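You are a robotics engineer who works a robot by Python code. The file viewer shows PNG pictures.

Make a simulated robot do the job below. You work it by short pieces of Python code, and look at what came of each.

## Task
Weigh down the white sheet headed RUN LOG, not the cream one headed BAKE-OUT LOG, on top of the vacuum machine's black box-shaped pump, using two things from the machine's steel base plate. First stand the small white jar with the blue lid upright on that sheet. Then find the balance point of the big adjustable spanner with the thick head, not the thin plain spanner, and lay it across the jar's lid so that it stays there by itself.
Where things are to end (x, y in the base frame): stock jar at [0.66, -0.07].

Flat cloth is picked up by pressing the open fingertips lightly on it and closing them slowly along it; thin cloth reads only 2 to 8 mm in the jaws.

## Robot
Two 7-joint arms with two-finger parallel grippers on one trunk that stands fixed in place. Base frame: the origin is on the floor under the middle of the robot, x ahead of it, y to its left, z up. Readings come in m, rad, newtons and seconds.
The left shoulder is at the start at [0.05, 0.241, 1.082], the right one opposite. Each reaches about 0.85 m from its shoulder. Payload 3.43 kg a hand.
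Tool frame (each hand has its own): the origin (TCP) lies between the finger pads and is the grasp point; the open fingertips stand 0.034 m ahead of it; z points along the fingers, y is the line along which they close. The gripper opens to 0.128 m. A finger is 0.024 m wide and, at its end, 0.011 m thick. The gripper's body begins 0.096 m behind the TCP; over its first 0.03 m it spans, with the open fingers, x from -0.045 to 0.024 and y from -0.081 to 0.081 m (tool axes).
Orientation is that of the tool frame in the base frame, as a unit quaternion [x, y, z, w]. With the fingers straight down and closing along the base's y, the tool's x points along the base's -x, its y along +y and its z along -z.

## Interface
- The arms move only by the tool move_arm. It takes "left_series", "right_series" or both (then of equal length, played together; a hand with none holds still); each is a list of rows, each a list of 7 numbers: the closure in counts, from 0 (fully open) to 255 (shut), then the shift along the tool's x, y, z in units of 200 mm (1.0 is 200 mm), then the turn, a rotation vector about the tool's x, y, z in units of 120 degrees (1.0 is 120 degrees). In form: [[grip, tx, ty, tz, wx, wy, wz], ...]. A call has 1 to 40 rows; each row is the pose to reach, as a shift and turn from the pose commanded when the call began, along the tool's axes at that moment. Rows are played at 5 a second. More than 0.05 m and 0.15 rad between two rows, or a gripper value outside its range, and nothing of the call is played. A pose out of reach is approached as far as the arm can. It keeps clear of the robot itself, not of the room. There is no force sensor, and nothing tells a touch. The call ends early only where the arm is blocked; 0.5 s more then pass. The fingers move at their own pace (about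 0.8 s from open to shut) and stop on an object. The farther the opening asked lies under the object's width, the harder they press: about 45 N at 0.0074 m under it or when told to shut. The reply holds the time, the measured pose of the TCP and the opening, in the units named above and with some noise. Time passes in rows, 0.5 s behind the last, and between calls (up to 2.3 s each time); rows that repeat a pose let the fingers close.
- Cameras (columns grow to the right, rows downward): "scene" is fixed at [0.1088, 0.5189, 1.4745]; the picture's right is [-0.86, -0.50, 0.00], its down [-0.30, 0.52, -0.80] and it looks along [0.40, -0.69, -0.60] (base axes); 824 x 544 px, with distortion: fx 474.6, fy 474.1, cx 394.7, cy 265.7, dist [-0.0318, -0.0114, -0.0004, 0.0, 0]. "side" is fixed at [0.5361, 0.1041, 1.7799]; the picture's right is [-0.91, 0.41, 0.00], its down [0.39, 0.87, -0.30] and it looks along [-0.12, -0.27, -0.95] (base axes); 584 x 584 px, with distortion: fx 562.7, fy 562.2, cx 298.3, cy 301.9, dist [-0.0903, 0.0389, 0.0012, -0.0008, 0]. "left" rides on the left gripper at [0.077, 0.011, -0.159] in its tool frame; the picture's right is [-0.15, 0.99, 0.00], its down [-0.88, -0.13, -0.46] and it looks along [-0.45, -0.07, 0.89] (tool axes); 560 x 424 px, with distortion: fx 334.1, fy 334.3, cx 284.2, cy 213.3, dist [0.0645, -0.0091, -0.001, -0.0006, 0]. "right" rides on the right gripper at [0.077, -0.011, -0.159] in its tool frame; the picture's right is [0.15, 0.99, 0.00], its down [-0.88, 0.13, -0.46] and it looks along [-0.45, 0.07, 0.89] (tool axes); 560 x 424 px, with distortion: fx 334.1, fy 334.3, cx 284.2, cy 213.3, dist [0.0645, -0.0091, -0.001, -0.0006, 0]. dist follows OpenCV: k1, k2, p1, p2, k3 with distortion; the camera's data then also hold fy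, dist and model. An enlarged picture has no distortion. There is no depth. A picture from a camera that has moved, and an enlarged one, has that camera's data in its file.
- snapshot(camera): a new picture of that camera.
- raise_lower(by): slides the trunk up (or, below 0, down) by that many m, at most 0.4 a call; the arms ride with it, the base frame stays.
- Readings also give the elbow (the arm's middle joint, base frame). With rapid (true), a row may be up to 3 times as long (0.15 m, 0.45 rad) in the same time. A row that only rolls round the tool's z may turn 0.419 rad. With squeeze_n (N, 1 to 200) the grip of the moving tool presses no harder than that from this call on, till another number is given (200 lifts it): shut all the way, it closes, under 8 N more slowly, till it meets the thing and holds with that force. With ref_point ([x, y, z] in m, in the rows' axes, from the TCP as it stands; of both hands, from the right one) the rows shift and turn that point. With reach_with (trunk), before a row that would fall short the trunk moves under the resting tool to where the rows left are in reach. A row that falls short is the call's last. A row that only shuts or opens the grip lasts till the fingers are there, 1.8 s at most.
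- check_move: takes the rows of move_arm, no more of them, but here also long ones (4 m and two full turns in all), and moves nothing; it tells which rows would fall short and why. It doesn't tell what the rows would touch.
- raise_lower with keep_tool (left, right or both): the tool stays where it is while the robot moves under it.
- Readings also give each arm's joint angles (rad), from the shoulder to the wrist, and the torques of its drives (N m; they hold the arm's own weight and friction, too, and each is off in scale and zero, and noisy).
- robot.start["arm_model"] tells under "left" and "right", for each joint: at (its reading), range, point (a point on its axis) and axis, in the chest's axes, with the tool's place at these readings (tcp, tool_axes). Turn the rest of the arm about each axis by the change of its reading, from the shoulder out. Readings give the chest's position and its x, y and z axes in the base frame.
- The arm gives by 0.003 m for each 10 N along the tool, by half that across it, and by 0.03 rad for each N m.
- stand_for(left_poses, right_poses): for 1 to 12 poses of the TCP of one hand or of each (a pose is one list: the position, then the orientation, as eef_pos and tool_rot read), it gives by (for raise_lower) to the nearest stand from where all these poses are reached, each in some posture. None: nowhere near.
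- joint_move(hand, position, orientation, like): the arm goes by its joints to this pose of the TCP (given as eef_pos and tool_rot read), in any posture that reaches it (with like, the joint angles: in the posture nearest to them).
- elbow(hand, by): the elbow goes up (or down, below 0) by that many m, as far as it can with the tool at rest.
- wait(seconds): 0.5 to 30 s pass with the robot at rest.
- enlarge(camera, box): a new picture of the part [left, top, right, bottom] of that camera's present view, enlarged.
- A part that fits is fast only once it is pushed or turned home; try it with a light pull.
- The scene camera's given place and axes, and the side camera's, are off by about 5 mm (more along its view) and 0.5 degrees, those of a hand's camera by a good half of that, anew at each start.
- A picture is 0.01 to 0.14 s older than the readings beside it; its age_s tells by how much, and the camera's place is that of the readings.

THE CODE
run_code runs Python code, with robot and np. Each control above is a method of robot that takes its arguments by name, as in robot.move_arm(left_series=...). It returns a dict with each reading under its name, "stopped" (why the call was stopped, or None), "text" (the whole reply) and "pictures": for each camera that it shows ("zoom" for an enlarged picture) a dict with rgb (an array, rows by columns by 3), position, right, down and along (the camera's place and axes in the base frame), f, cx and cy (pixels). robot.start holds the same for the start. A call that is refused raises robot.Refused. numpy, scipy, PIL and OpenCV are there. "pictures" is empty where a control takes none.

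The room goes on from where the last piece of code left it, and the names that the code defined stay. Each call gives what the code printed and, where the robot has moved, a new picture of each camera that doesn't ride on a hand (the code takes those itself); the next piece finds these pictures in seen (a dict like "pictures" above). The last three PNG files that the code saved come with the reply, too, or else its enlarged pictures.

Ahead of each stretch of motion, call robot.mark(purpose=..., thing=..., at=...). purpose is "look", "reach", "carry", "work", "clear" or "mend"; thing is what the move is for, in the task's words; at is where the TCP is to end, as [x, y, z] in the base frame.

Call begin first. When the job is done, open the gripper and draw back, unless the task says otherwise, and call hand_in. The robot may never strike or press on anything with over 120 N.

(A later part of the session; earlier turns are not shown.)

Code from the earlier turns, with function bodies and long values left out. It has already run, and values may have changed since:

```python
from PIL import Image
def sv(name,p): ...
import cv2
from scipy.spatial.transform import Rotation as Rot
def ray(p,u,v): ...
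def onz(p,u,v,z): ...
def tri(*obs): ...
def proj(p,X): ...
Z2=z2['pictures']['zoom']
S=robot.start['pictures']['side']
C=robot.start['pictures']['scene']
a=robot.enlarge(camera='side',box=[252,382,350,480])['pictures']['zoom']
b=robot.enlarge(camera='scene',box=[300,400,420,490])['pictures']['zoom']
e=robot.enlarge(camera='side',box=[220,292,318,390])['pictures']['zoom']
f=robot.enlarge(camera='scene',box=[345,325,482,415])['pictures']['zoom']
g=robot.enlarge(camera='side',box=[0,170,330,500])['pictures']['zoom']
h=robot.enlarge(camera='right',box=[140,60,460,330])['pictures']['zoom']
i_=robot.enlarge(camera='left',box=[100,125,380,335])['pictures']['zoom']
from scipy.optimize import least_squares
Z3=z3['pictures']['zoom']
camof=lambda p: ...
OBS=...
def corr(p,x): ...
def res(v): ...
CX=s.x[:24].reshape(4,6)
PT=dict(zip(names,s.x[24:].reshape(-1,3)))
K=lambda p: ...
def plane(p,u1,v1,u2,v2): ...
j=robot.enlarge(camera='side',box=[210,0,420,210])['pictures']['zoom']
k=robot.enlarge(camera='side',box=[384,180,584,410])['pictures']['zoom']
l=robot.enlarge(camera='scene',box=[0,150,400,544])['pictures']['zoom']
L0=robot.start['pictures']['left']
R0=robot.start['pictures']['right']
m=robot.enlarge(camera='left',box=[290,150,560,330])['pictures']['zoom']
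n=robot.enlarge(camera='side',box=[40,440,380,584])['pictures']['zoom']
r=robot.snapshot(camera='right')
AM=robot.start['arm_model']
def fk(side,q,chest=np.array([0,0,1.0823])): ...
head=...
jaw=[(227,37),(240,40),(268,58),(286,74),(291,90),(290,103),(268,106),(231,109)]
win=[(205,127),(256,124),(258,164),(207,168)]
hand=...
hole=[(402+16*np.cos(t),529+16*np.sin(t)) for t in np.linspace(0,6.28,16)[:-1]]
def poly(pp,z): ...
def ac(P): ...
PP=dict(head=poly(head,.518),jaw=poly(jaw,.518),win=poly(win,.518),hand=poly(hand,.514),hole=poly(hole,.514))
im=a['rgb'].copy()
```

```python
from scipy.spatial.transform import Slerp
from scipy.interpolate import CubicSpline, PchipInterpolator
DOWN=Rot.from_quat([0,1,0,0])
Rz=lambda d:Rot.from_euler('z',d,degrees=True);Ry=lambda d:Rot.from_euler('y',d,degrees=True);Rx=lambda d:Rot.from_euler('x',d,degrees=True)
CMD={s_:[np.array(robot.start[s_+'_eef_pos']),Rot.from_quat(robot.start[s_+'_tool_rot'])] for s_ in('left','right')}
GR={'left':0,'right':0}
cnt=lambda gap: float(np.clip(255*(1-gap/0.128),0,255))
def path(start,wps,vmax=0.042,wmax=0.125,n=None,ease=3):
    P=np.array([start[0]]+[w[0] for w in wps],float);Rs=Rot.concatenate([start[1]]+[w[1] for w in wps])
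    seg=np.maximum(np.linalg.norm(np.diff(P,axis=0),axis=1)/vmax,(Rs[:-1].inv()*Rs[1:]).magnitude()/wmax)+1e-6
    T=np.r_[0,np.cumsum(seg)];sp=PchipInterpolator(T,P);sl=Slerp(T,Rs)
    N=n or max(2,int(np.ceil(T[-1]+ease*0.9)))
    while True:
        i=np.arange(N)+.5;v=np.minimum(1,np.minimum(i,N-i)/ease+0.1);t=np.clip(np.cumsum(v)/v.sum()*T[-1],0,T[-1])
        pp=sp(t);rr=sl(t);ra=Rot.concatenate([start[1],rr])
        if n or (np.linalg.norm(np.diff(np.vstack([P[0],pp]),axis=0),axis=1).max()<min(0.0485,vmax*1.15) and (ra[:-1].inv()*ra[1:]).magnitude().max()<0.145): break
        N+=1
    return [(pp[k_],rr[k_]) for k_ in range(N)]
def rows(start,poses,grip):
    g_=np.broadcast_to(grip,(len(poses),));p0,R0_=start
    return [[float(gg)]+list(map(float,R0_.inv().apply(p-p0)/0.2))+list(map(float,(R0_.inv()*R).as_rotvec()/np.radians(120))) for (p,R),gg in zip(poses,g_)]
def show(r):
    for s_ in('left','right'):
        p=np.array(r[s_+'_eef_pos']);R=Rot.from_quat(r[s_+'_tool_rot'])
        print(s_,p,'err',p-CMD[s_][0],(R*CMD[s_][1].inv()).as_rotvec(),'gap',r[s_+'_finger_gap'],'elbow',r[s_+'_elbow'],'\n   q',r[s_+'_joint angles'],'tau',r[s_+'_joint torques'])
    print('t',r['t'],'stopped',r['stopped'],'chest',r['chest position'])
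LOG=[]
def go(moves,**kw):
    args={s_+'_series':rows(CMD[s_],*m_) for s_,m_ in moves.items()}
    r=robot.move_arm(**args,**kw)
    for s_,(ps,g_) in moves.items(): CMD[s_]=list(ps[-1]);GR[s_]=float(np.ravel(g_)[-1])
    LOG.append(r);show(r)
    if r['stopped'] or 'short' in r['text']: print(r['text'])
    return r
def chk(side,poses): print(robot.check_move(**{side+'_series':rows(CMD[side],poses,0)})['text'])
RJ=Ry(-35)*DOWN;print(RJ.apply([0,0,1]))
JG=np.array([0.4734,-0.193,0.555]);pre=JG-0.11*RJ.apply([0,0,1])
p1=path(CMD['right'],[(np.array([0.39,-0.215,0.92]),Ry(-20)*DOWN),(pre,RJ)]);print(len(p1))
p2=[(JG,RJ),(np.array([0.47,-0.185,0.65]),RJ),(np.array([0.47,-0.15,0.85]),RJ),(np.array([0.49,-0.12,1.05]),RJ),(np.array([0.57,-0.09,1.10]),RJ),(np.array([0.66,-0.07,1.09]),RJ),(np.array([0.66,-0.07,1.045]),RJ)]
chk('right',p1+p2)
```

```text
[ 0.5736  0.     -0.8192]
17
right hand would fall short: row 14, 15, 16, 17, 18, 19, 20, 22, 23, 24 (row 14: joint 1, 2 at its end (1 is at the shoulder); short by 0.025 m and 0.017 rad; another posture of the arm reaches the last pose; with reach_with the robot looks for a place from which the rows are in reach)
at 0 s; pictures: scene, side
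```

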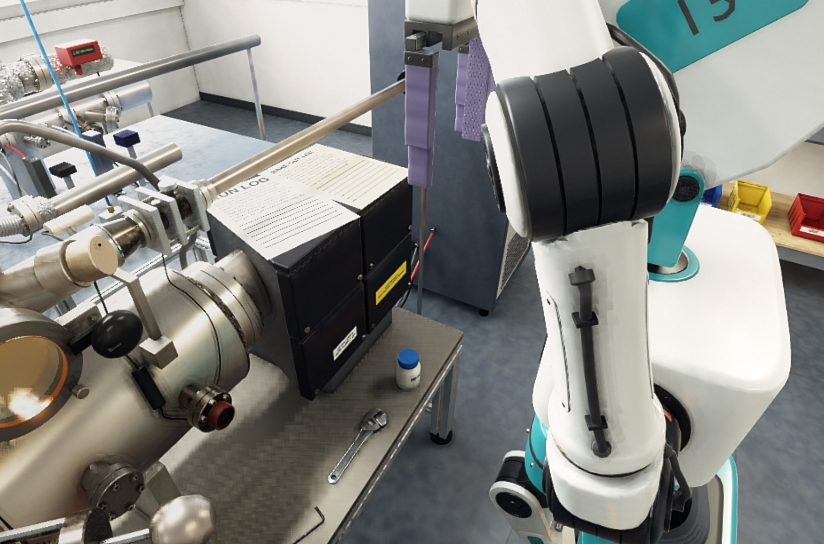

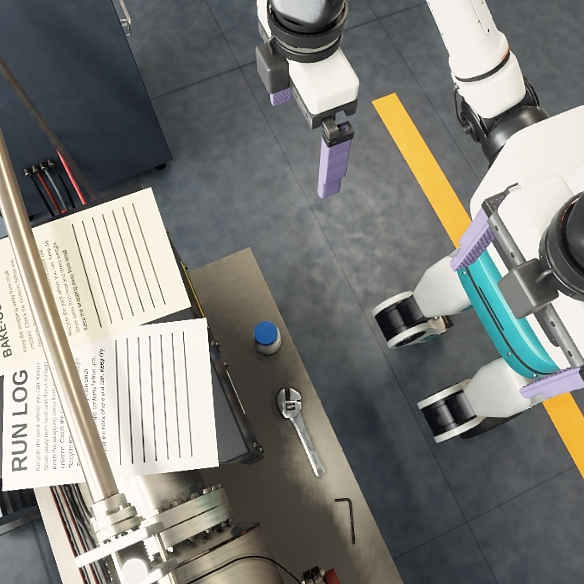

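```python
def ik(side,p,R,q0,chest=np.array([0,0,1.0823]),wreg=0.002,elb=None):
    rg=np.array(AM[side]['range']);q0=np.clip(q0,rg[:,0]+1e-3,rg[:,1]-1e-3)
    def f_(q):
        P,Rm,pts,_=fk(side,q,chest)
        r=[P-p,0.3*(Rot.from_matrix(Rm)*R.inv()).as_rotvec(),wreg*(q-q0)]
        if elb is not None: r.append(0.01*(pts[3]-elb))
        return np.concatenate(r)
    s=least_squares(f_,q0,bounds=(rg[:,0],rg[:,1]));return s.x,np.linalg.norm(s.fun[:6])
def chk(side,poses,start=None):
    r=robot.check_move(**{side+'_series':rows(start or CMD[side],poses,0)});print(r['text'].split('\n')[0])
# left arm for the jar
for yaw,lean in[(-25,40),(-35,40),(-10,40)]:
    R_=Rz(yaw)*Ry(-lean)*DOWN;pre=JG-0.11*R_.apply([0,0,1])
    p1=path(CMD['left'],[(np.array([0.37,-0.04,0.95]),Rz(yaw/2)*Ry(-25)*DOWN),(pre,R_)])
    p2=[(JG,R_),(np.array([0.47,-0.17,0.65]),R_),(np.array([0.47,-0.1,0.85]),R_),(np.array([0.49,-0.04,1.05]),R_),(np.array([0.57,-0.05,1.10]),R_),(np.array([0.66,-0.07,1.09]),R_),(np.array([0.66,-0.07,1.045]),R_)]
    print(yaw,lean,len(p1));chk('left',p1+p2)
# left arm for the spanner
SG=np.array([0.4845,0.03,0.54])
for sgn,nm in[(90,'cam head side'),(-90,'cam handle side')]:
  for lean in(30,38):
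    R_=Rx(-lean)*Rz(sgn)*DOWN;print(nm,lean,R_.apply([0,0,1]),R_.apply([1,0,0]))
    p1=path(CMD['left'],[(np.array([0.38,0.06,0.95]),Rx(-lean/2)*Rz(sgn/2)*Ry(-15)*DOWN),(np.array([0.46,0.05,0.66]),R_)])
    R2=Rz(45)*R_
    p2=[(SG,R_),(np.array([0.46,0.03,0.65]),R_),(np.array([0.43,0.02,0.85]),Rz(15)*R_),(np.array([0.45,0.0,1.05]),Rz(30)*R_),(np.array([0.52,-0.02,1.16]),R2),(np.array([0.636,-0.046,1.16]),R2),(np.array([0.636,-0.046,1.125]),R2)]
    print(len(p1));chk('left',p1+p2)
```

```text
-25 40 20
left hand would fall short: row 5, 6, 7, 8, 9, 10, 11, 12, 13, 14, 15, 16, 17, 18, 19, 20, 21, 22, 23, 24 (row 5: the arm would meet the robot's body; short by 0.04 m and 0.052 rad; another posture of the arm reaches the last pose; with reach_with the robot looks for a place from which the rows are in reach)
-35 40 20
left hand would fall short: row 21 (row 21: the arm would meet the robot's body; short by 0.022 m and 0.0 rad; another posture of the arm reaches the last pose; with reach_with the robot looks for a place from which the rows are in reach)
-10 40 20
left hand would fall short: row 4, 5, 6, 7, 8, 9, 10, 11, 12, 13, 14, 15, 16, 17, 18, 19, 20, 21, 22, 23, 24 (row 4: the arm would meet the robot's body; short by 0.023 m and 0.035 rad; another posture of the arm reaches the last pose; with reach_with the robot looks for a place from which the rows are in reach)
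cam head side 30 [ 0.    -0.5   -0.866] [-0.    -0.866  0.5  ]
19
every row is in reach
cam head side 38 [ 0.     -0.6157 -0.788 ] [-0.     -0.788   0.6157]
19
every row is in reach
cam handle side 30 [ 0.    -0.5   -0.866] [-0.     0.866 -0.5  ]
19
left hand would fall short: row 14, 15, 16, 17, 18, 19, 20, 21, 22, 23, 25, 26 (row 14: joint 7 at its end (1 is at the shoulder); short by 0.013 m and 0.035 rad; another posture of the arm reaches the last pose; with reach_with the robot looks for a place from which the rows are in reach)
cam handle side 38 [-0.     -0.6157 -0.788 ] [-0.      0.788  -0.6157]
19
left hand would fall short: row 14, 15, 16, 17, 18, 19, 20, 21, 22, 23, 25, 26 (row 14: joint 7 at its end (1 is at the shoulder); short by 0.028 m and 0.087 rad; another posture of the arm reaches the last pose; with reach_with the robot looks for a place from which the rows are in reach)
at 0 s; pictures: scene, side
```

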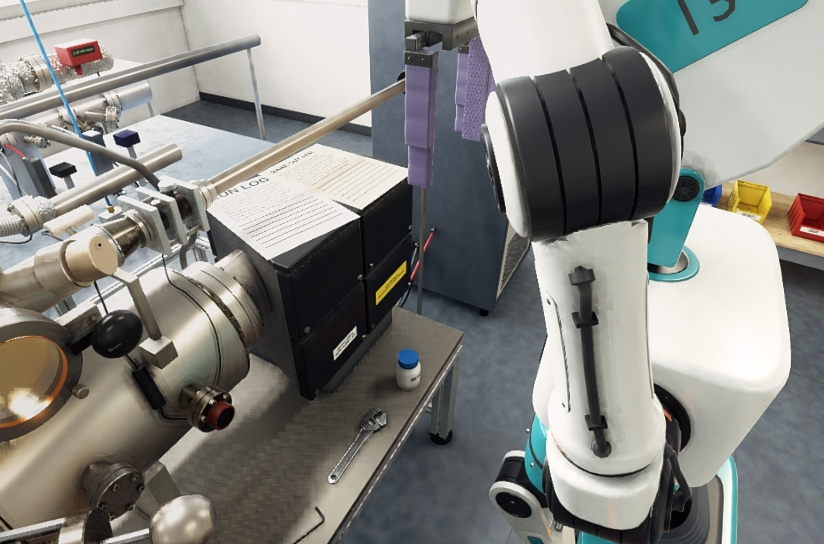

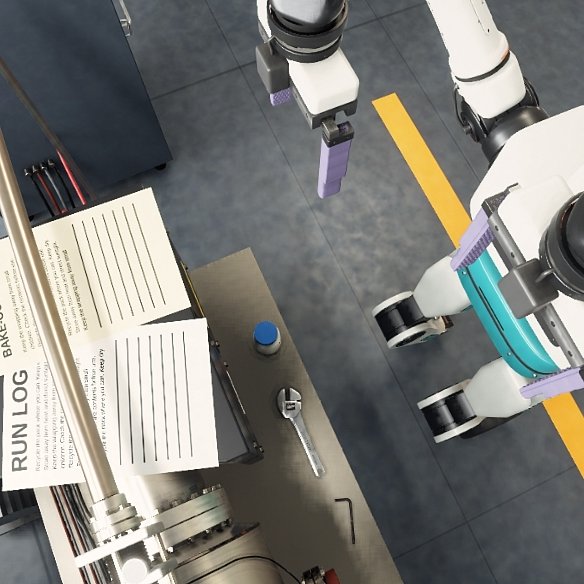

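```python
def chk(side,poses,start=None):
    r=robot.check_move(**{side+'_series':rows(start or CMD[side],poses,0)});print('   ',r['text'].split('\n')[0][:220])
for yaw,lean,ym in[(20,35,-0.33),(35,35,-0.3),(0,35,-0.40),(20,25,-0.28)]:
    R_=Rz(yaw)*Ry(-lean)*DOWN;pre=JG-0.11*R_.apply([0,0,1])
    p1=path(CMD['right'],[(np.array([0.39,ym,0.88]),Rz(yaw*.7)*Ry(-lean*.7)*DOWN),(pre,R_)])
    R2=Rz(15)*Ry(-lean)*DOWN
    p2=[(JG,R_),(np.array([0.47,-0.185,0.65]),R_),(np.array([0.47,-0.15,0.85]),R_),(np.array([0.49,-0.12,1.05]),R2),(np.array([0.57,-0.09,1.10]),R2),(np.array([0.66,-0.07,1.09]),R2),(np.array([0.66,-0.07,1.045]),R2)]
    print('right',yaw,lean,ym,len(p1));chk('right',p1+p2)
for yaw,lean in[(-45,35),(-50,35),(-55,40)]:
    R_=Rz(yaw)*Ry(-lean)*DOWN;pre=JG-0.11*R_.apply([0,0,1])
    p1=path(CMD['left'],[(np.array([0.39,-0.02,0.95]),Rz(yaw*.6)*Ry(-22)*DOWN),(pre,R_)])
    R2=Rz(-35)*Ry(-lean)*DOWN
    p2=[(JG,R_),(np.array([0.47,-0.17,0.65]),R_),(np.array([0.47,-0.08,0.85]),R_),(np.array([0.49,-0.02,1.05]),R2),(np.array([0.57,-0.04,1.10]),R2),(np.array([0.66,-0.07,1.09]),R2),(np.array([0.66,-0.07,1.045]),R2)]
    print('left',yaw,lean,len(p1));chk('left',p1+p2)
```

```text
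right 20 35 -0.33 18
    right hand would fall short: row 16, 17, 18, 19, 20, 21, 23, 24, 25 (row 16: joint 1, 2 at its end (1 is at the shoulder); short by 0.02 m and 0.017 rad; another posture of the arm reaches the last pose; with reach_with 
right 35 35 -0.3 18
    right hand would fall short: row 16, 17, 18, 19, 20, 21, 23, 24, 25 (row 16: joint 1, 2 at its end (1 is at the shoulder); short by 0.007 m and 0.0 rad; another posture of the arm reaches the last pose; with reach_with t
right 0 35 -0.4 20
    right hand would fall short: row 17, 18, 19, 20, 21, 22, 23, 25, 26, 27 (row 17: joint 1, 2 at its end (1 is at the shoulder); short by 0.005 m and 0.0 rad; another posture of the arm reaches the last pose; with reach_wi
right 20 25 -0.28 17
    right hand would fall short: row 15, 16, 17, 18, 19, 20, 22, 23, 24 (row 15: joint 1, 2 at its end (1 is at the shoulder); short by 0.006 m and 0.0 rad; another posture of the arm reaches the last pose; with reach_with t
left -45 35 20
    left hand would fall short: row 21 (row 21: the arm would meet the robot's body; short by 0.011 m and 0.0 rad; another posture of the arm reaches the last pose; with reach_with the robot looks for a place from which the 
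left -50 35 20
    left hand would fall short: row 21 (row 21: the arm would meet the robot's body; short by 0.006 m and 0.0 rad; another posture of the arm reaches the last pose; with reach_with the robot looks for a place from which the 
left -55 40 20
    every row is in reach
at 0 s; pictures: scene, side
```

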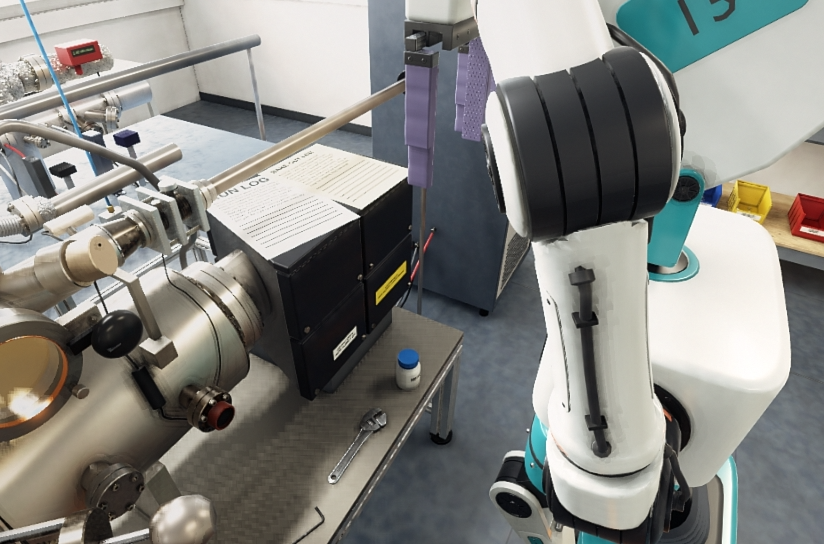

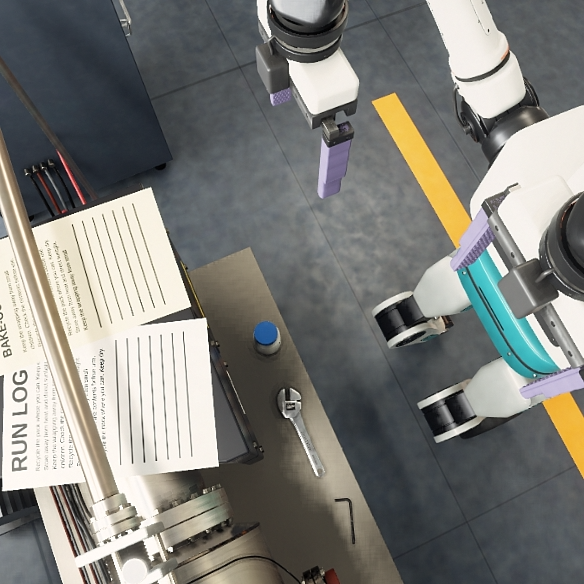

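```python
q0=np.array(robot.start['right_joint angles'])
RJ=Rz(10)*Ry(-33)*DOWN;pre=JG-0.12*RJ.apply([0,0,1])+[0,0,0.02]
rng=np.random.default_rng(0);sols=[]
rg=np.array(AM['right']['range'])
for el in ([0.15,-0.52,1.0],[0.2,-0.45,0.95],[0.1,-0.5,0.9]):
  for t_ in range(8):
    q,er=ik('right',pre,RJ,rng.uniform(rg[:,0],rg[:,1]),wreg=1e-4,elb=np.array(el))
    if er<1e-3 and not any(np.abs(q-s_).max()<0.1 for s_ in sols): sols.append(q)
for q in sorted(sols,key=lambda q:np.abs(q-q0).sum()):
    tr=[fk('right',q0+(q-q0)*t) for t in np.linspace(0,1,7)]
    print(q,np.abs(q-q0).sum().round(2),'elbow',tr[-1][2][3]);print('    ',' '.join(str(np.round(t[0],2)) for t in tr))
```

```text
[ 0.2908  0.9197 -0.9353  2.1983  0.29   -1.1936  0.9586] 8.39 elbow [ 0.1188 -0.4781  0.8935]
     [ 0.37 -0.23  1.23] [ 0.41 -0.41  1.16] [ 0.4  -0.54  1.05] [ 0.38 -0.59  0.91] [ 0.38 -0.55  0.78] [ 0.4  -0.41  0.69] [ 0.41 -0.2   0.68]
[ 0.8783  1.0235 -1.615   2.1984  0.3032 -1.0892  1.3303] 10.02 elbow [ 0.1866 -0.4956  0.9678]
     [ 0.37 -0.23  1.23] [ 0.4  -0.43  1.17] [ 0.37 -0.57  1.06] [ 0.36 -0.62  0.91] [ 0.38 -0.56  0.78] [ 0.42 -0.4   0.69] [ 0.41 -0.2   0.68]
[ 0.2944  0.9217 -0.94    2.1985 -2.8514  1.1924 -2.18  ] 16.56 elbow [ 0.1193 -0.4785  0.8942]
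     [ 0.37 -0.23  1.23] [ 0.52 -0.48  1.23] [ 0.56 -0.62  1.26] [ 0.6  -0.54  1.16] [ 0.56 -0.36  0.93] [ 0.44 -0.24  0.73] [ 0.41 -0.2   0.68]
[ 0.8565  1.0242 -1.5904  2.1985 -2.8382  1.0924 -1.8241] 17.2 elbow [ 0.1842 -0.4957  0.9653]
     [ 0.37 -0.23  1.23] [ 0.5  -0.51  1.24] [ 0.52 -0.66  1.27] [ 0.58 -0.59  1.16] [ 0.56 -0.37  0.93] [ 0.44 -0.23  0.73] [ 0.41 -0.2   0.68]
at 0 s; pictures: none, as the robot has not moved
```

```python
for yaw,lean in[(-55,42),(-62,42),(-62,48),(-70,42)]:
  for dlt in ([0,-0.012,-0.01],[-0.012,-0.012,-0.012]):
    J=JG+dlt
    R_=Rz(yaw)*Ry(-lean)*DOWN;pre=J-0.11*R_.apply([0,0,1])
    p1=path(CMD['left'],[(np.array([0.39,-0.02,0.95]),Rz(yaw*.6)*Ry(-22)*DOWN),(pre,R_)])
    R2=Rz(-40)*Ry(-lean)*DOWN
    p2=[(J,R_),(np.array([0.47,-0.17,0.65]),R_),(np.array([0.47,-0.08,0.85]),R_),(np.array([0.49,-0.02,1.05]),R2),(np.array([0.57,-0.04,1.10]),R2),(np.array([0.66,-0.07,1.09]),R2),(np.array([0.66,-0.07,1.045]),R2)]
    print('left',yaw,lean,dlt,len(p1));chk('left',p1+p2)
```

```text
left -55 42 [0, -0.012, -0.01] 20
    left hand would fall short: row 21 (row 21: the arm would meet the robot's body; short by 0.008 m and 0.0 rad; another posture of the arm reaches the last pose; with reach_with the robot looks for a place from which the 
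left -55 42 [-0.012, -0.012, -0.012] 20
    left hand would fall short: row 21 (row 21: the arm would meet the robot's body; short by 0.003 m and 0.0 rad; another posture of the arm reaches the last pose; with reach_with the robot looks for a place from which the 
left -62 42 [0, -0.012, -0.01] 20
    left hand would fall short: row 21 (row 21: the arm would meet the robot's body; short by 0.009 m and 0.0 rad; another posture of the arm reaches the last pose; with reach_with the robot looks for a place from which the 
left -62 42 [-0.012, -0.012, -0.012] 20
    left hand would fall short: row 21 (row 21: the arm would meet the robot's body; short by 0.003 m and 0.0 rad; another posture of the arm reaches the last pose; with reach_with the robot looks for a place from which the 
left -62 48 [0, -0.012, -0.01] 20
    every row is in reach
left -62 48 [-0.012, -0.012, -0.012] 20
    every row is in reach
left -70 42 [0, -0.012, -0.01] 20
    left hand would fall short: row 21, 24, 25, 26, 27 (row 21: the arm would meet the robot's body; short by 0.025 m and 0.0 rad; another posture of the arm reaches the last pose; with reach_with the robot looks for a place
left -70 42 [-0.012, -0.012, -0.012] 20
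    left hand would fall short: row 21 (row 21: the arm would meet the robot's body; short by 0.02 m and 0.0 rad; another posture of the arm reaches the last pose; with reach_with the robot looks for a place from which the r
at 0 s; pictures: scene, side
```

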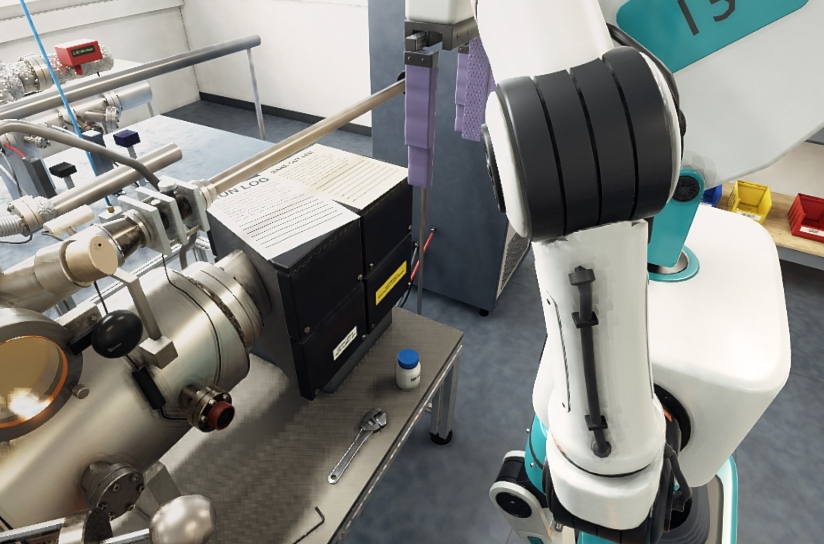

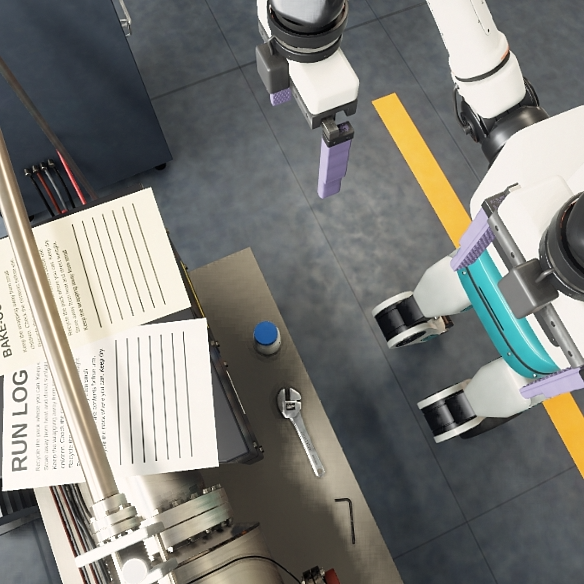

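```python
o_,d_=ray(K(C),185,520);KN=np.array([o_+d_*s for s in np.linspace(0.3,0.62,12)]);print(KN[[0,-1]])
SH=np.array([0.05,0.241,1.0823])
def elbcircle(p,R):
    w=p-0.236*R.apply([0,0,1]);v=w-SH;D=np.linalg.norm(v);u=v/D
    a_=(0.3106**2-0.3007**2+D*D)/(2*D);r_=np.sqrt(max(0,0.3106**2-a_**2))
    e1=np.cross(u,[0,0,1]);e1/=np.linalg.norm(e1);e2=np.cross(u,e1);t=np.linspace(0,6.28,60)[:,None]
    return w,D,SH+u*a_+r_*(np.cos(t)*e1+np.sin(t)*e2)
def handpts(gap=0.128):
    P=[(x,s*(gap/2+y),z) for x in(-.012,.012) for s in(-1,1) for y,z in((0,.034),(.011,.034),(.017,-.03),(.02,-.096))]
    P+=[(x,y,z) for x in(-.045,.024) for y in(-.081,.081) for z in(-.096,-.126,-.16)]
    P+=[(.1,y,z) for y in(-.015,.035) for z in(-.14,-.18)]
    P+=[(.055*np.cos(t),.055*np.sin(t),z) for t in np.linspace(0,6.28,9) for z in(-.18,-.236)]
    return np.array(P)
def boxd(P,lo,hi): return np.linalg.norm(np.maximum(0,np.maximum(np.array(lo)-P,P-np.array(hi))),axis=1).min()
def audit(poses,gap=0.128,extra=None,every=1):
    H=handpts(gap)
    for k_,(p,R) in enumerate(poses):
        if k_%every and k_<len(poses)-1: continue
        w,D,E=elbcircle(p,R);P=p+R.apply(H if extra is None else np.vstack([H,extra]))
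        print(k_,np.round(p,3),'D %.3f elb-knob %.3f pump %.3f sheetcorner %.3f rod %.3f rhand %.3f minz %.3f'%(D,np.linalg.norm(E[:,None]-KN,axis=2).min(),boxd(P,[.576,-.4,.5],[.9,.05,.995]),boxd(P,[.563,-.16,.99],[.6,-.08,.996]),boxd(P,[.733,-.5,1.078],[.766,.2,1.112]),boxd(P,[.27,-.33,1.197],[.42,-.15,1.55]),P[:,2].min()))
RJ=Rz(-55)*Ry(-50)*DOWN;JG=np.array([0.4734,-0.193,0.553]);pre=JG-0.10*RJ.apply([0,0,1])+[0,0,0.015]
p1=path(CMD['left'],[(np.array([0.385,-0.035,1.06]),Rz(-25)*Ry(-18)*DOWN),(np.array([0.425,-0.11,0.83]),Rz(-45)*Ry(-38)*DOWN),(pre,RJ)])
audit(p1);chk('left',p1+[(JG,RJ),(JG+[0,-.012,-.012],RJ)])
```

```text
[[0.2594 0.4714 1.224 ]
 [0.4231 0.4227 0.9533]]
0 [0.305 0.053 1.279] D 0.534 elb-knob 0.217 pump 0.360 sheetcorner 0.355 rod 0.435 rhand 0.120 minz 1.244
1 [0.315 0.044 1.258] D 0.522 elb-knob 0.210 pump 0.340 sheetcorner 0.335 rod 0.416 rhand 0.111 minz 1.223
2 [0.329 0.03  1.226] D 0.503 elb-knob 0.200 pump 0.302 sheetcorner 0.305 rod 0.389 rhand 0.097 minz 1.190
3 [0.343 0.016 1.192] D 0.483 elb-knob 0.192 pump 0.263 sheetcorner 0.273 rod 0.363 rhand 0.082 minz 1.155
4 [0.356 0.002 1.156] D 0.463 elb-knob 0.187 pump 0.225 sheetcorner 0.244 rod 0.341 rhand 0.068 minz 1.119
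5 [ 0.368 -0.012  1.121] D 0.445 elb-knob 0.183 pump 0.191 sheetcorner 0.219 rod 0.323 rhand 0.055 minz 1.084
6 [ 0.379 -0.026  1.085] D 0.427 elb-knob 0.182 pump 0.161 sheetcorner 0.186 rod 0.307 rhand 0.044 minz 1.049
7 [ 0.388 -0.039  1.049] D 0.411 elb-knob 0.181 pump 0.138 sheetcorner 0.157 rod 0.298 rhand 0.040 minz 1.013
8 [ 0.396 -0.053  1.012] D 0.395 elb-knob 0.175 pump 0.122 sheetcorner 0.135 rod 0.292 rhand 0.041 minz 0.976
9 [ 0.405 -0.067  0.975] D 0.384 elb-knob 0.170 pump 0.110 sheetcorner 0.122 rod 0.285 rhand 0.065 minz 0.938
10 [ 0.412 -0.081  0.938] D 0.377 elb-knob 0.164 pump 0.098 sheetcorner 0.123 rod 0.280 rhand 0.093 minz 0.901
11 [ 0.418 -0.094  0.9  ] D 0.373 elb-knob 0.157 pump 0.089 sheetcorner 0.118 rod 0.282 rhand 0.115 minz 0.864
12 [ 0.423 -0.104  0.862] D 0.372 elb-knob 0.151 pump 0.081 sheetcorner 0.113 rod 0.291 rhand 0.149 minz 0.827
13 [ 0.425 -0.111  0.823] D 0.375 elb-knob 0.146 pump 0.076 sheetcorner 0.124 rod 0.307 rhand 0.190 minz 0.789
14 [ 0.427 -0.117  0.784] D 0.385 elb-knob 0.146 pump 0.073 sheetcorner 0.146 rod 0.326 rhand 0.230 minz 0.751
15 [ 0.428 -0.122  0.745] D 0.399 elb-knob 0.149 pump 0.070 sheetcorner 0.172 rod 0.347 rhand 0.271 minz 0.712
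16 [ 0.429 -0.126  0.705] D 0.419 elb-knob 0.156 pump 0.068 sheetcorner 0.199 rod 0.371 rhand 0.314 minz 0.672
17 [ 0.429 -0.129  0.667] D 0.441 elb-knob 0.166 pump 0.067 sheetcorner 0.230 rod 0.397 rhand 0.356 minz 0.636
18 [ 0.429 -0.13   0.643] D 0.456 elb-knob 0.174 pump 0.066 sheetcorner 0.252 rod 0.416 rhand 0.384 minz 0.612
19 [ 0.429 -0.13   0.632] D 0.464 elb-knob 0.178 pump 0.066 sheetcorner 0.262 rod 0.424 rhand 0.396 minz 0.601
    every row is in reach
at 0 s; pictures: scene, side
```

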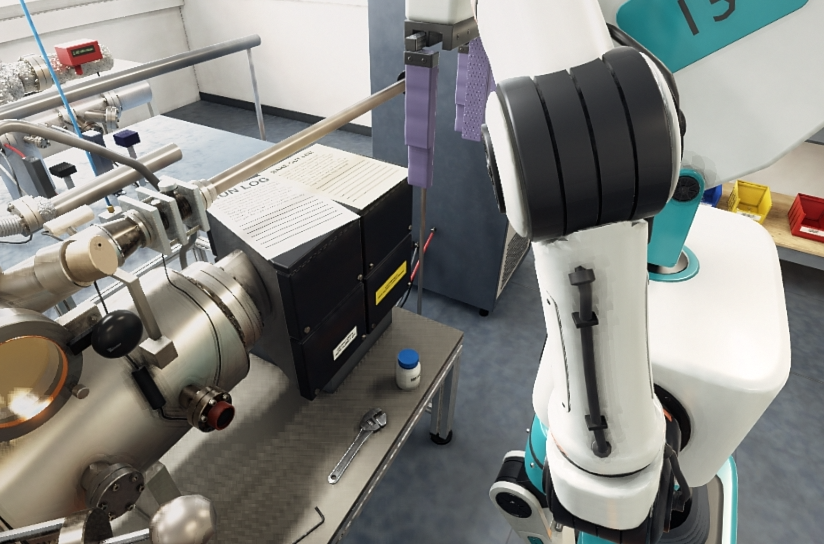

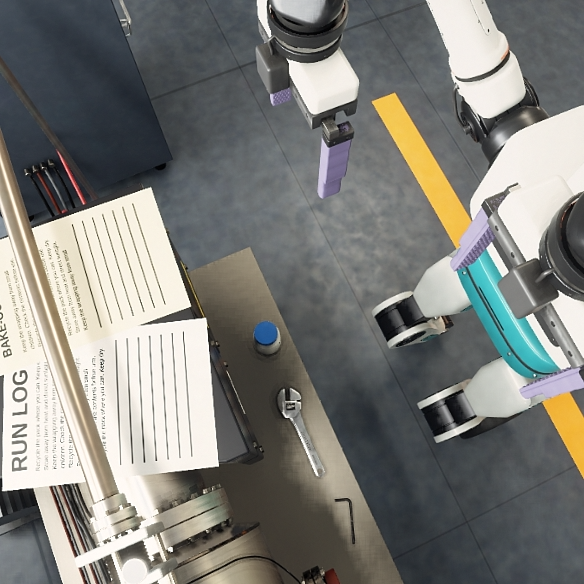

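```python
robot.mark(purpose='reach',thing='small white jar with the blue lid',at=list(map(float,JG)))
r=go({'left':(p1,np.linspace(0,cnt(0.10),len(p1)))})
A1=robot.snapshot(camera='left')['pictures']['left'];sv('A1.png',A1)
print({k_:v for k_,v in A1.items() if k_!='rgb'})
```

```text
left [ 0.4282 -0.13    0.6328] err [-0.0013  0.0002  0.0005] [0.0047 0.0013 0.0078] gap 0.1 elbow [0.1721, 0.2755, 0.7985] 
   q [0.38, 0.173, -1.105, 1.56, -2.862, 0.723, -2.962] tau [7.58, -3.65, 2.62, 6.26, -0.15, -0.84, 0.09]
right [ 0.3719 -0.2346  1.232 ] err [0. 0. 0.] [0. 0. 0.] gap 0.1281 elbow [0.164, -0.394, 1.3275] 
   q [-0.394, 2.559, 1.063, 1.344, 2.442, -2.007, 0.707] tau [8.44, 2.83, 4.31, -2.36, -0.01, 0.07, 0.0]
t 5.3 stopped None chest [-0.0003, 0.0, 1.0823]
{'position': array([0.3375, 0.0159, 0.6753]), 'right': array([0.8604, 0.497 , 0.1134]), 'down': array([ 0.0198, -0.2549,  0.9668]), 'along': array([ 0.5094, -0.8295, -0.2291]), 'f': 334.1, 'cx': 284.2, 'cy': 213.3, 'fy': 334.3, 'dist': array([ 0.0645, -0.0091, -0.001 , -0.0006,  0.    ]), 'model': 'radial', 'age_s': 0.114}
at 5 s; pictures: scene, side, A1.png
```

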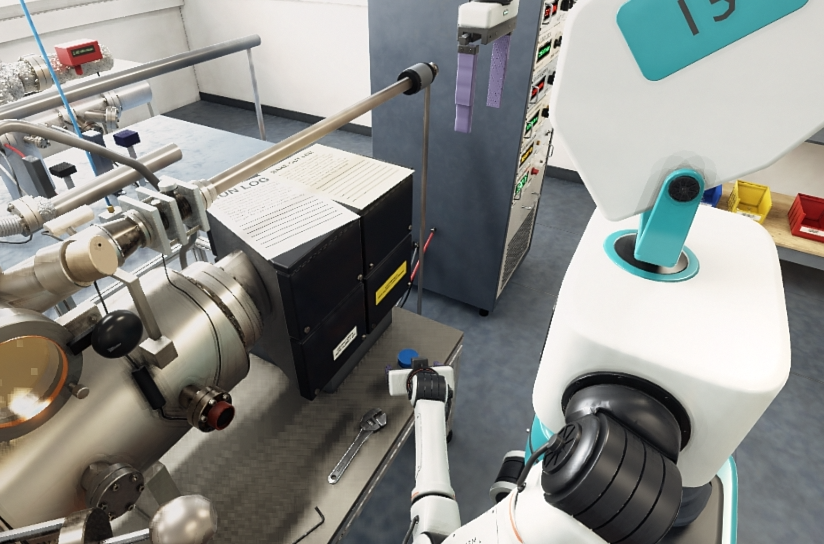

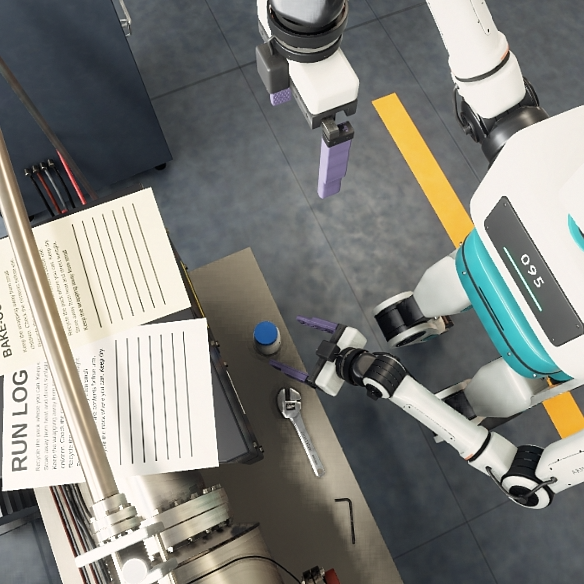

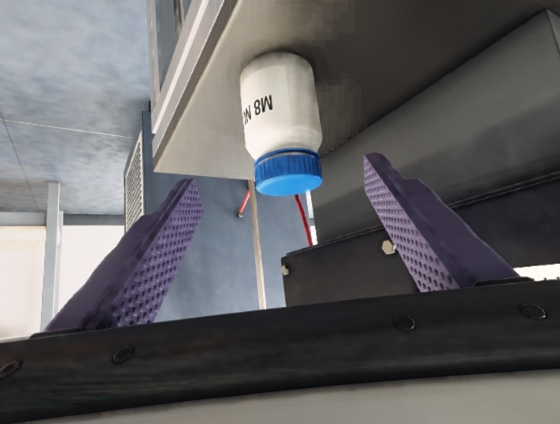

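```python
A2=robot.enlarge(camera='left',box=[170,40,390,206])['pictures']['zoom'];sv('A2.png',A2)
# left camera mount correction, expressed in camera axes
Rc0=np.array([L0['right'],L0['down'],L0['along']]).T
def camR(p): return np.array([p['right'],p['down'],p['along']]).T
def KL(p,x=None):
    x=np.r_[Rc0.T@CX[2,:3],Rc0.T@CX[2,3:]] if x is None else x
    Rc=camR(p);return corr(p,np.r_[Rc@x[:3],Rc@x[3:]])
def circ(cn,r,z,n=60):
    t=np.linspace(0,2*np.pi,n);return np.c_[cn[0]+r*np.cos(t),cn[1]+r*np.sin(t),np.full(n,z)]
def bluemask(p):
    im=p['rgb'].astype(int);m_=((im[...,2]-im[...,0])>70)&(im[...,2]>90)
    n_,lab,st,_=cv2.connectedComponentsWithStats(m_.astype(np.uint8));return lab==1+np.argmax(st[1:,4])
for P_ in(A1,):
    print(tri((P_,289,184),(K(e),272,240),(K(f),381,188.5)),tri((KL(P_),289,184),(K(e),272,240),(K(f),381,188.5)))
    print(proj(P_,PT['pc']),proj(KL(P_),PT['pc']),proj(KL(P_),PT['lid']))
```

```text
(array([ 0.4738, -0.1949,  0.5945]), [0.0013, 0.0012, 0.0018]) (array([ 0.474 , -0.1942,  0.5955]), [0.0018, 0.0012, 0.0015])
[[155.4839 175.9301]] [[153.6821 174.4214]] [[288.0973 190.7365]]
at 5 s; pictures: A2.png
```

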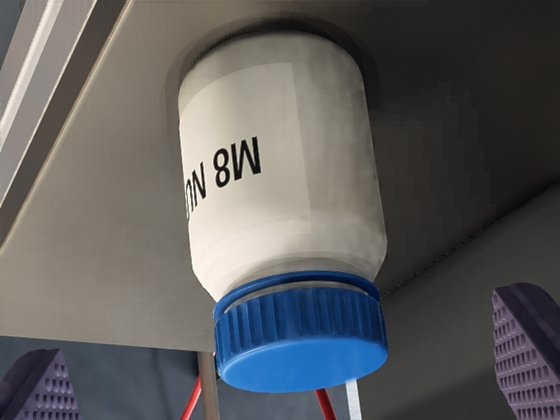

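```python
Rm=Rot.from_quat(r['left_tool_rot']);print('mount',Rm.inv().apply(A1['position']-np.array(r['left_eef_pos'])),Rot.from_quat(robot.start['left_tool_rot']).inv().apply(L0['position']-np.array(robot.start['left_eef_pos'])))
FIX=[np.array([0.1088,0.5189,1.4745]),np.array([0.5361,0.1041,1.7799])]
def camid(p):
    for k_,q in enumerate(FIX):
        if np.linalg.norm(p['position']-q)<1e-3: return k_
    return 3 if np.linalg.norm(p['position']-R0['position'])<3e-3 else 2
def K2(p,cx=None):
    x=(CM if cx is None else cx)[camid(p)];Rc=camR(p);return corr(p,np.r_[Rc@x[:3],Rc@x[3:]])
def BA(OBS,extra=None):
    names=list(OBS);X0=np.array([tri(*OBS[n_])[0] for n_ in names])
    sig=np.array([[.003,.003,.005]+[.006]*3]*2+[[.002,.002,.003]+[.004]*3]*2)
    def res(v):
        cx=v[:24].reshape(4,6);P=v[24:].reshape(-1,3);r_=[(cx/sig).ravel()]
        for n_,X in zip(names,P):
            for p,u,w in OBS[n_]:
                q=K2(p,cx);dist=np.linalg.norm(X-q['position']);s_=0.0008 if camid(p)!=2 else np.hypot(0.0012,0.0005/dist)
                r_.append((proj(q,X)[0]-[u,w])/q['f']/s_)
        if extra: r_.append(extra(dict(zip(names,P))))
        return np.concatenate(r_)
    s=least_squares(res,np.r_[np.zeros(24),X0.ravel()],x_scale=0.003)
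    sd=np.sqrt(np.diag(np.linalg.inv(s.jac.T@s.jac)))[24:].reshape(-1,3);PT=dict(zip(names,s.x[24:].reshape(-1,3)))
    print(s.x[:24].reshape(4,6),np.abs(s.fun[24:]).max())
    for n_,q in zip(names,sd): print(n_,PT[n_],q)
    return s.x[:24].reshape(4,6),PT
OBS['lid'].append((A2,303,365));OBS['pc'].append((A1,153,172))
ex=lambda P:np.array([(np.linalg.norm(P['c1']-P['c2'])-.21)/.001,(np.linalg.norm(P['cA']-P['cB'])-.21)/.001,(P['c1'][2]-P['c2'][2])/.001])
CM,PT=BA(OBS,ex)
def overlay(p,curves,name,sc=2):
    im=cv2.resize(p['rgb'],None,fx=sc,fy=sc,interpolation=cv2.INTER_CUBIC)
    for cv_ in curves: cv2.polylines(im,[np.int32(np.round((proj(K2(p),cv_)+.5)*sc-.5))],False,(255,0,0),1)
    Image.fromarray(im).save(name)
cn=PT['lid'];zb=PT['pc'][2]
cur=[circ(cn,.0255,cn[2]),circ(cn,.030,zb+.004),circ(cn,.027,zb),circ(cn,.030,zb+.06)]
overlay(A2,cur,'o1.png');overlay(f,cur,'o2.png')
```

```text
mount [ 0.0784  0.0108 -0.1583] [ 0.0813  0.0109 -0.1583]
[[ 0.002  -0.0014 -0.0029 -0.0003  0.0061  0.0084]
 [ 0.0004 -0.0006 -0.0015 -0.0037  0.0052  0.0027]
 [ 0.0016  0.0002  0.003  -0.0024  0.0023 -0.0023]
 [-0.0006  0.0001  0.0014  0.0033  0.     -0.0006]] 1.1967212036730326
lid [ 0.4746 -0.1918  0.5962] [0.0011 0.002  0.0016]
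hole [0.4863 0.1209 0.5094] [0.0015 0.0021 0.0028]
worm [ 0.4871 -0.0325  0.5139] [0.0013 0.0021 0.0026]
c1 [ 0.565  -0.1481  0.9926] [0.0011 0.0016 0.0016]
c2 [0.6271 0.0522 0.9922] [0.0013 0.0017 0.0017]
cA [ 0.5792 -0.1742  0.9918] [0.0011 0.0017 0.0016]
cB [ 0.5662 -0.3838  0.9939] [0.0014 0.0018 0.0021]
pc [ 0.4189 -0.4293  0.5015] [0.0012 0.0025 0.0017]
at 5 s; pictures: o1.png, o2.png
```

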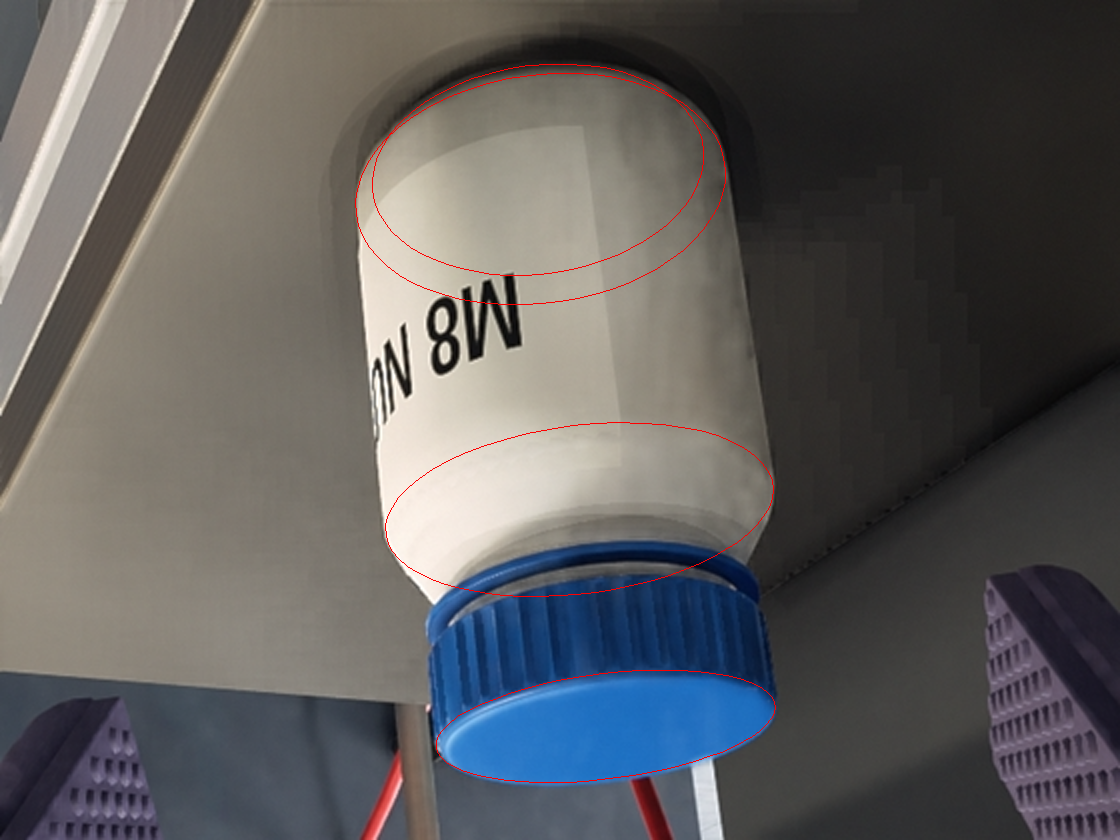

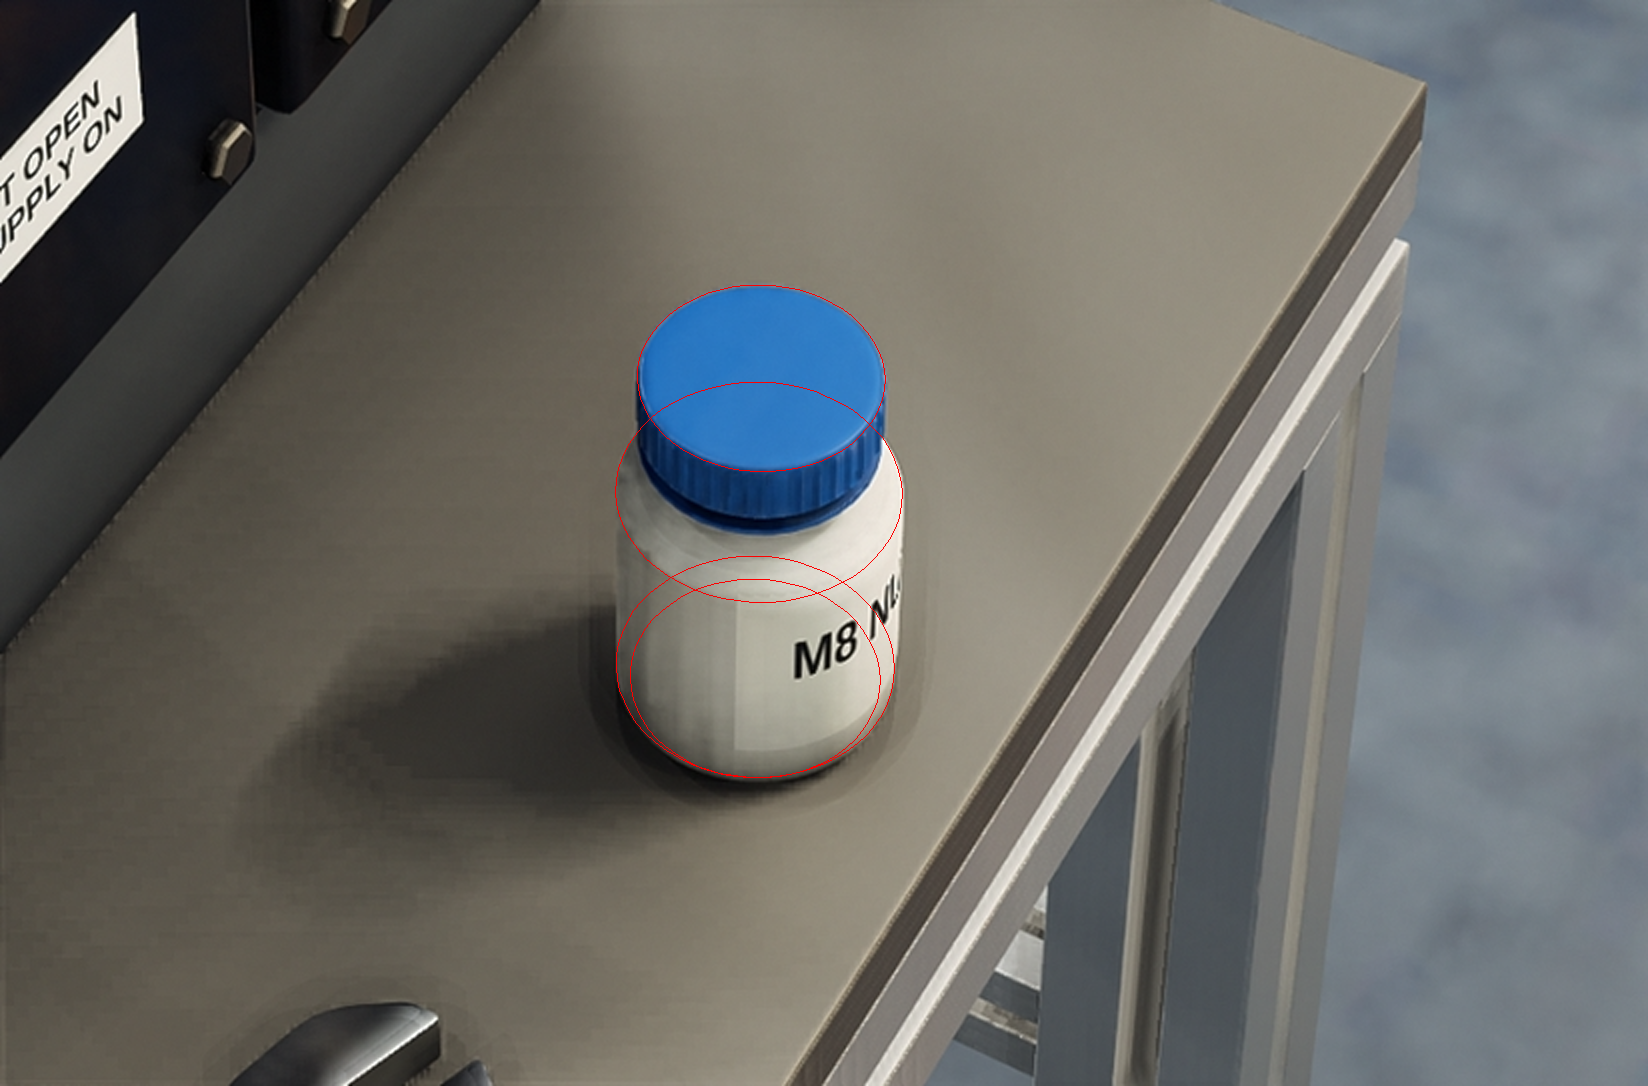

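```python
JG=np.array([0.4748,-0.192,0.5455])
p2=path(CMD['left'],[(JG-0.045*RJ.apply([0,0,1]),RJ),(JG,RJ)],vmax=0.03,ease=2)
RP=Rz(-40)*Ry(-50)*DOWN
ZP=0.9923+(JG[2]-0.5012)
JP=np.array([0.66,-0.07,ZP])
p3=path([JG,RJ],[(JG+[-0.003,0.006,0.06],RJ),(np.array([0.465,-0.125,0.82]),RJ),(np.array([0.475,-0.065,1.02]),Rz(-47)*Ry(-50)*DOWN),(np.array([0.53,-0.055,1.095]),Rz(-43)*Ry(-50)*DOWN),(np.array([0.62,-0.065,1.095]),RP),(JP+[0,0,0.025],RP)])
jar_local=RJ.inv().apply(np.vstack([circ([0,0],.03,-.044,12),circ([0,0],.026,.051,12)]))
print(len(p2),len(p3));audit(p3,gap=0.06,extra=jar_local);chk('left',p2+p3+[(JP,RP)])
```

```text
6 21
0 [ 0.474 -0.191  0.556] D 0.569 elb-knob 0.285 pump 0.049 sheetcorner 0.294 rod 0.457 rhand 0.454 minz 0.512
1 [ 0.473 -0.189  0.579] D 0.552 elb-knob 0.264 pump 0.050 sheetcorner 0.276 rod 0.438 rhand 0.431 minz 0.535
2 [ 0.471 -0.185  0.615] D 0.527 elb-knob 0.236 pump 0.052 sheetcorner 0.248 rod 0.410 rhand 0.397 minz 0.571
3 [ 0.47  -0.177  0.654] D 0.499 elb-knob 0.210 pump 0.053 sheetcorner 0.216 rod 0.381 rhand 0.362 minz 0.610
4 [ 0.468 -0.166  0.691] D 0.473 elb-knob 0.186 pump 0.055 sheetcorner 0.185 rod 0.355 rhand 0.328 minz 0.647
5 [ 0.467 -0.155  0.729] D 0.447 elb-knob 0.164 pump 0.056 sheetcorner 0.157 rod 0.330 rhand 0.297 minz 0.685
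6 [ 0.466 -0.142  0.766] D 0.424 elb-knob 0.145 pump 0.057 sheetcorner 0.135 rod 0.309 rhand 0.269 minz 0.722
7 [ 0.465 -0.13   0.804] D 0.403 elb-knob 0.128 pump 0.058 sheetcorner 0.112 rod 0.288 rhand 0.243 minz 0.760
8 [ 0.465 -0.118  0.841] D 0.386 elb-knob 0.115 pump 0.058 sheetcorner 0.090 rod 0.268 rhand 0.220 minz 0.797
9 [ 0.466 -0.106  0.88 ] D 0.371 elb-knob 0.105 pump 0.057 sheetcorner 0.085 rod 0.251 rhand 0.193 minz 0.836
10 [ 0.467 -0.093  0.919] D 0.360 elb-knob 0.095 pump 0.056 sheetcorner 0.073 rod 0.239 rhand 0.162 minz 0.875
11 [ 0.469 -0.081  0.957] D 0.355 elb-knob 0.089 pump 0.054 sheetcorner 0.061 rod 0.232 rhand 0.136 minz 0.913
12 [ 0.472 -0.071  0.993] D 0.355 elb-knob 0.088 pump 0.051 sheetcorner 0.041 rod 0.229 rhand 0.116 minz 0.949
13 [ 0.477 -0.064  1.028] D 0.362 elb-knob 0.090 pump 0.051 sheetcorner 0.044 rod 0.213 rhand 0.096 minz 0.984
14 [ 0.496 -0.058  1.069] D 0.387 elb-knob 0.098 pump 0.057 sheetcorner 0.050 rod 0.185 rhand 0.073 minz 1.025
15 [ 0.525 -0.055  1.094] D 0.418 elb-knob 0.110 pump 0.059 sheetcorner 0.057 rod 0.155 rhand 0.069 minz 1.050
16 [ 0.561 -0.057  1.095] D 0.447 elb-knob 0.123 pump 0.056 sheetcorner 0.055 rod 0.120 rhand 0.082 minz 1.051
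17 [ 0.603 -0.063  1.095] D 0.484 elb-knob 0.145 pump 0.056 sheetcorner 0.055 rod 0.078 rhand 0.105 minz 1.051
18 [ 0.635 -0.067  1.089] D 0.511 elb-knob 0.163 pump 0.050 sheetcorner 0.050 rod 0.046 rhand 0.122 minz 1.045
19 [ 0.653 -0.069  1.071] D 0.522 elb-knob 0.169 pump 0.032 sheetcorner 0.040 rod 0.034 rhand 0.135 minz 1.027
20 [ 0.66  -0.07   1.062] D 0.527 elb-knob 0.171 pump 0.023 sheetcorner 0.038 rod 0.036 rhand 0.140 minz 1.018
    every row is in reach
at 5 s; pictures: scene, side
```

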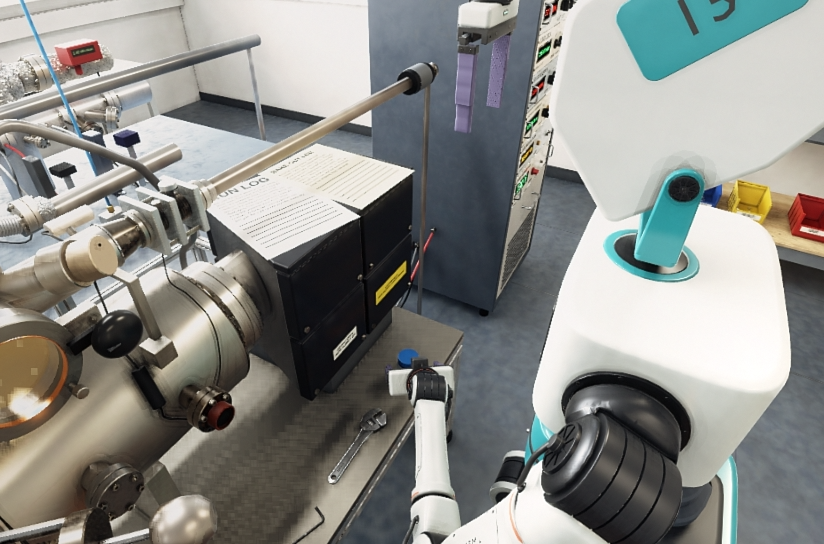

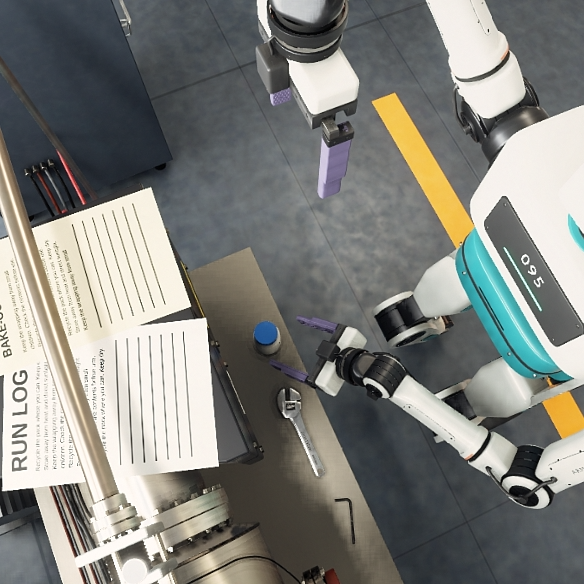

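```python
robot.mark(purpose='reach',thing='small white jar with the blue lid',at=list(map(float,JG)))
ps=p2+[p2[-1]]
r=go({'left':(ps,[cnt(0.10)]*(len(p2)-2)+[cnt(0.095),cnt(0.088),255])},squeeze_n=35)
A3=robot.snapshot(camera='left')['pictures']['left'];sv('A3.png',A3);rG=r
z=robot.enlarge(camera='side',box=[220,290,340,410])['pictures']['zoom'];sv('z.png',z)
```

```text
left [ 0.4741 -0.1919  0.5459] err [-0.0007  0.0001  0.0004] [-0.0031  0.0005 -0.0029] gap 0.0589 elbow [0.2338, 0.1842, 0.837] 
   q [0.63, -0.119, -1.424, 0.815, -2.763, 0.278, -2.784] tau [9.99, -5.35, 2.67, 4.23, -0.06, -1.01, 0.05]
right [ 0.372  -0.2346  1.232 ] err [0.0001 0.     0.    ] [0. 0. 0.] gap 0.1281 elbow [0.164, -0.394, 1.3275] 
   q [-0.394, 2.559, 1.063, 1.344, 2.442, -2.007, 0.707] tau [8.39, 3.06, 4.14, -2.08, 0.03, 0.08, -0.02]
t 8.1 stopped None chest [-0.0003, 0.0, 1.0823]
at 8 s; pictures: scene, side, A3.png, z.png
```

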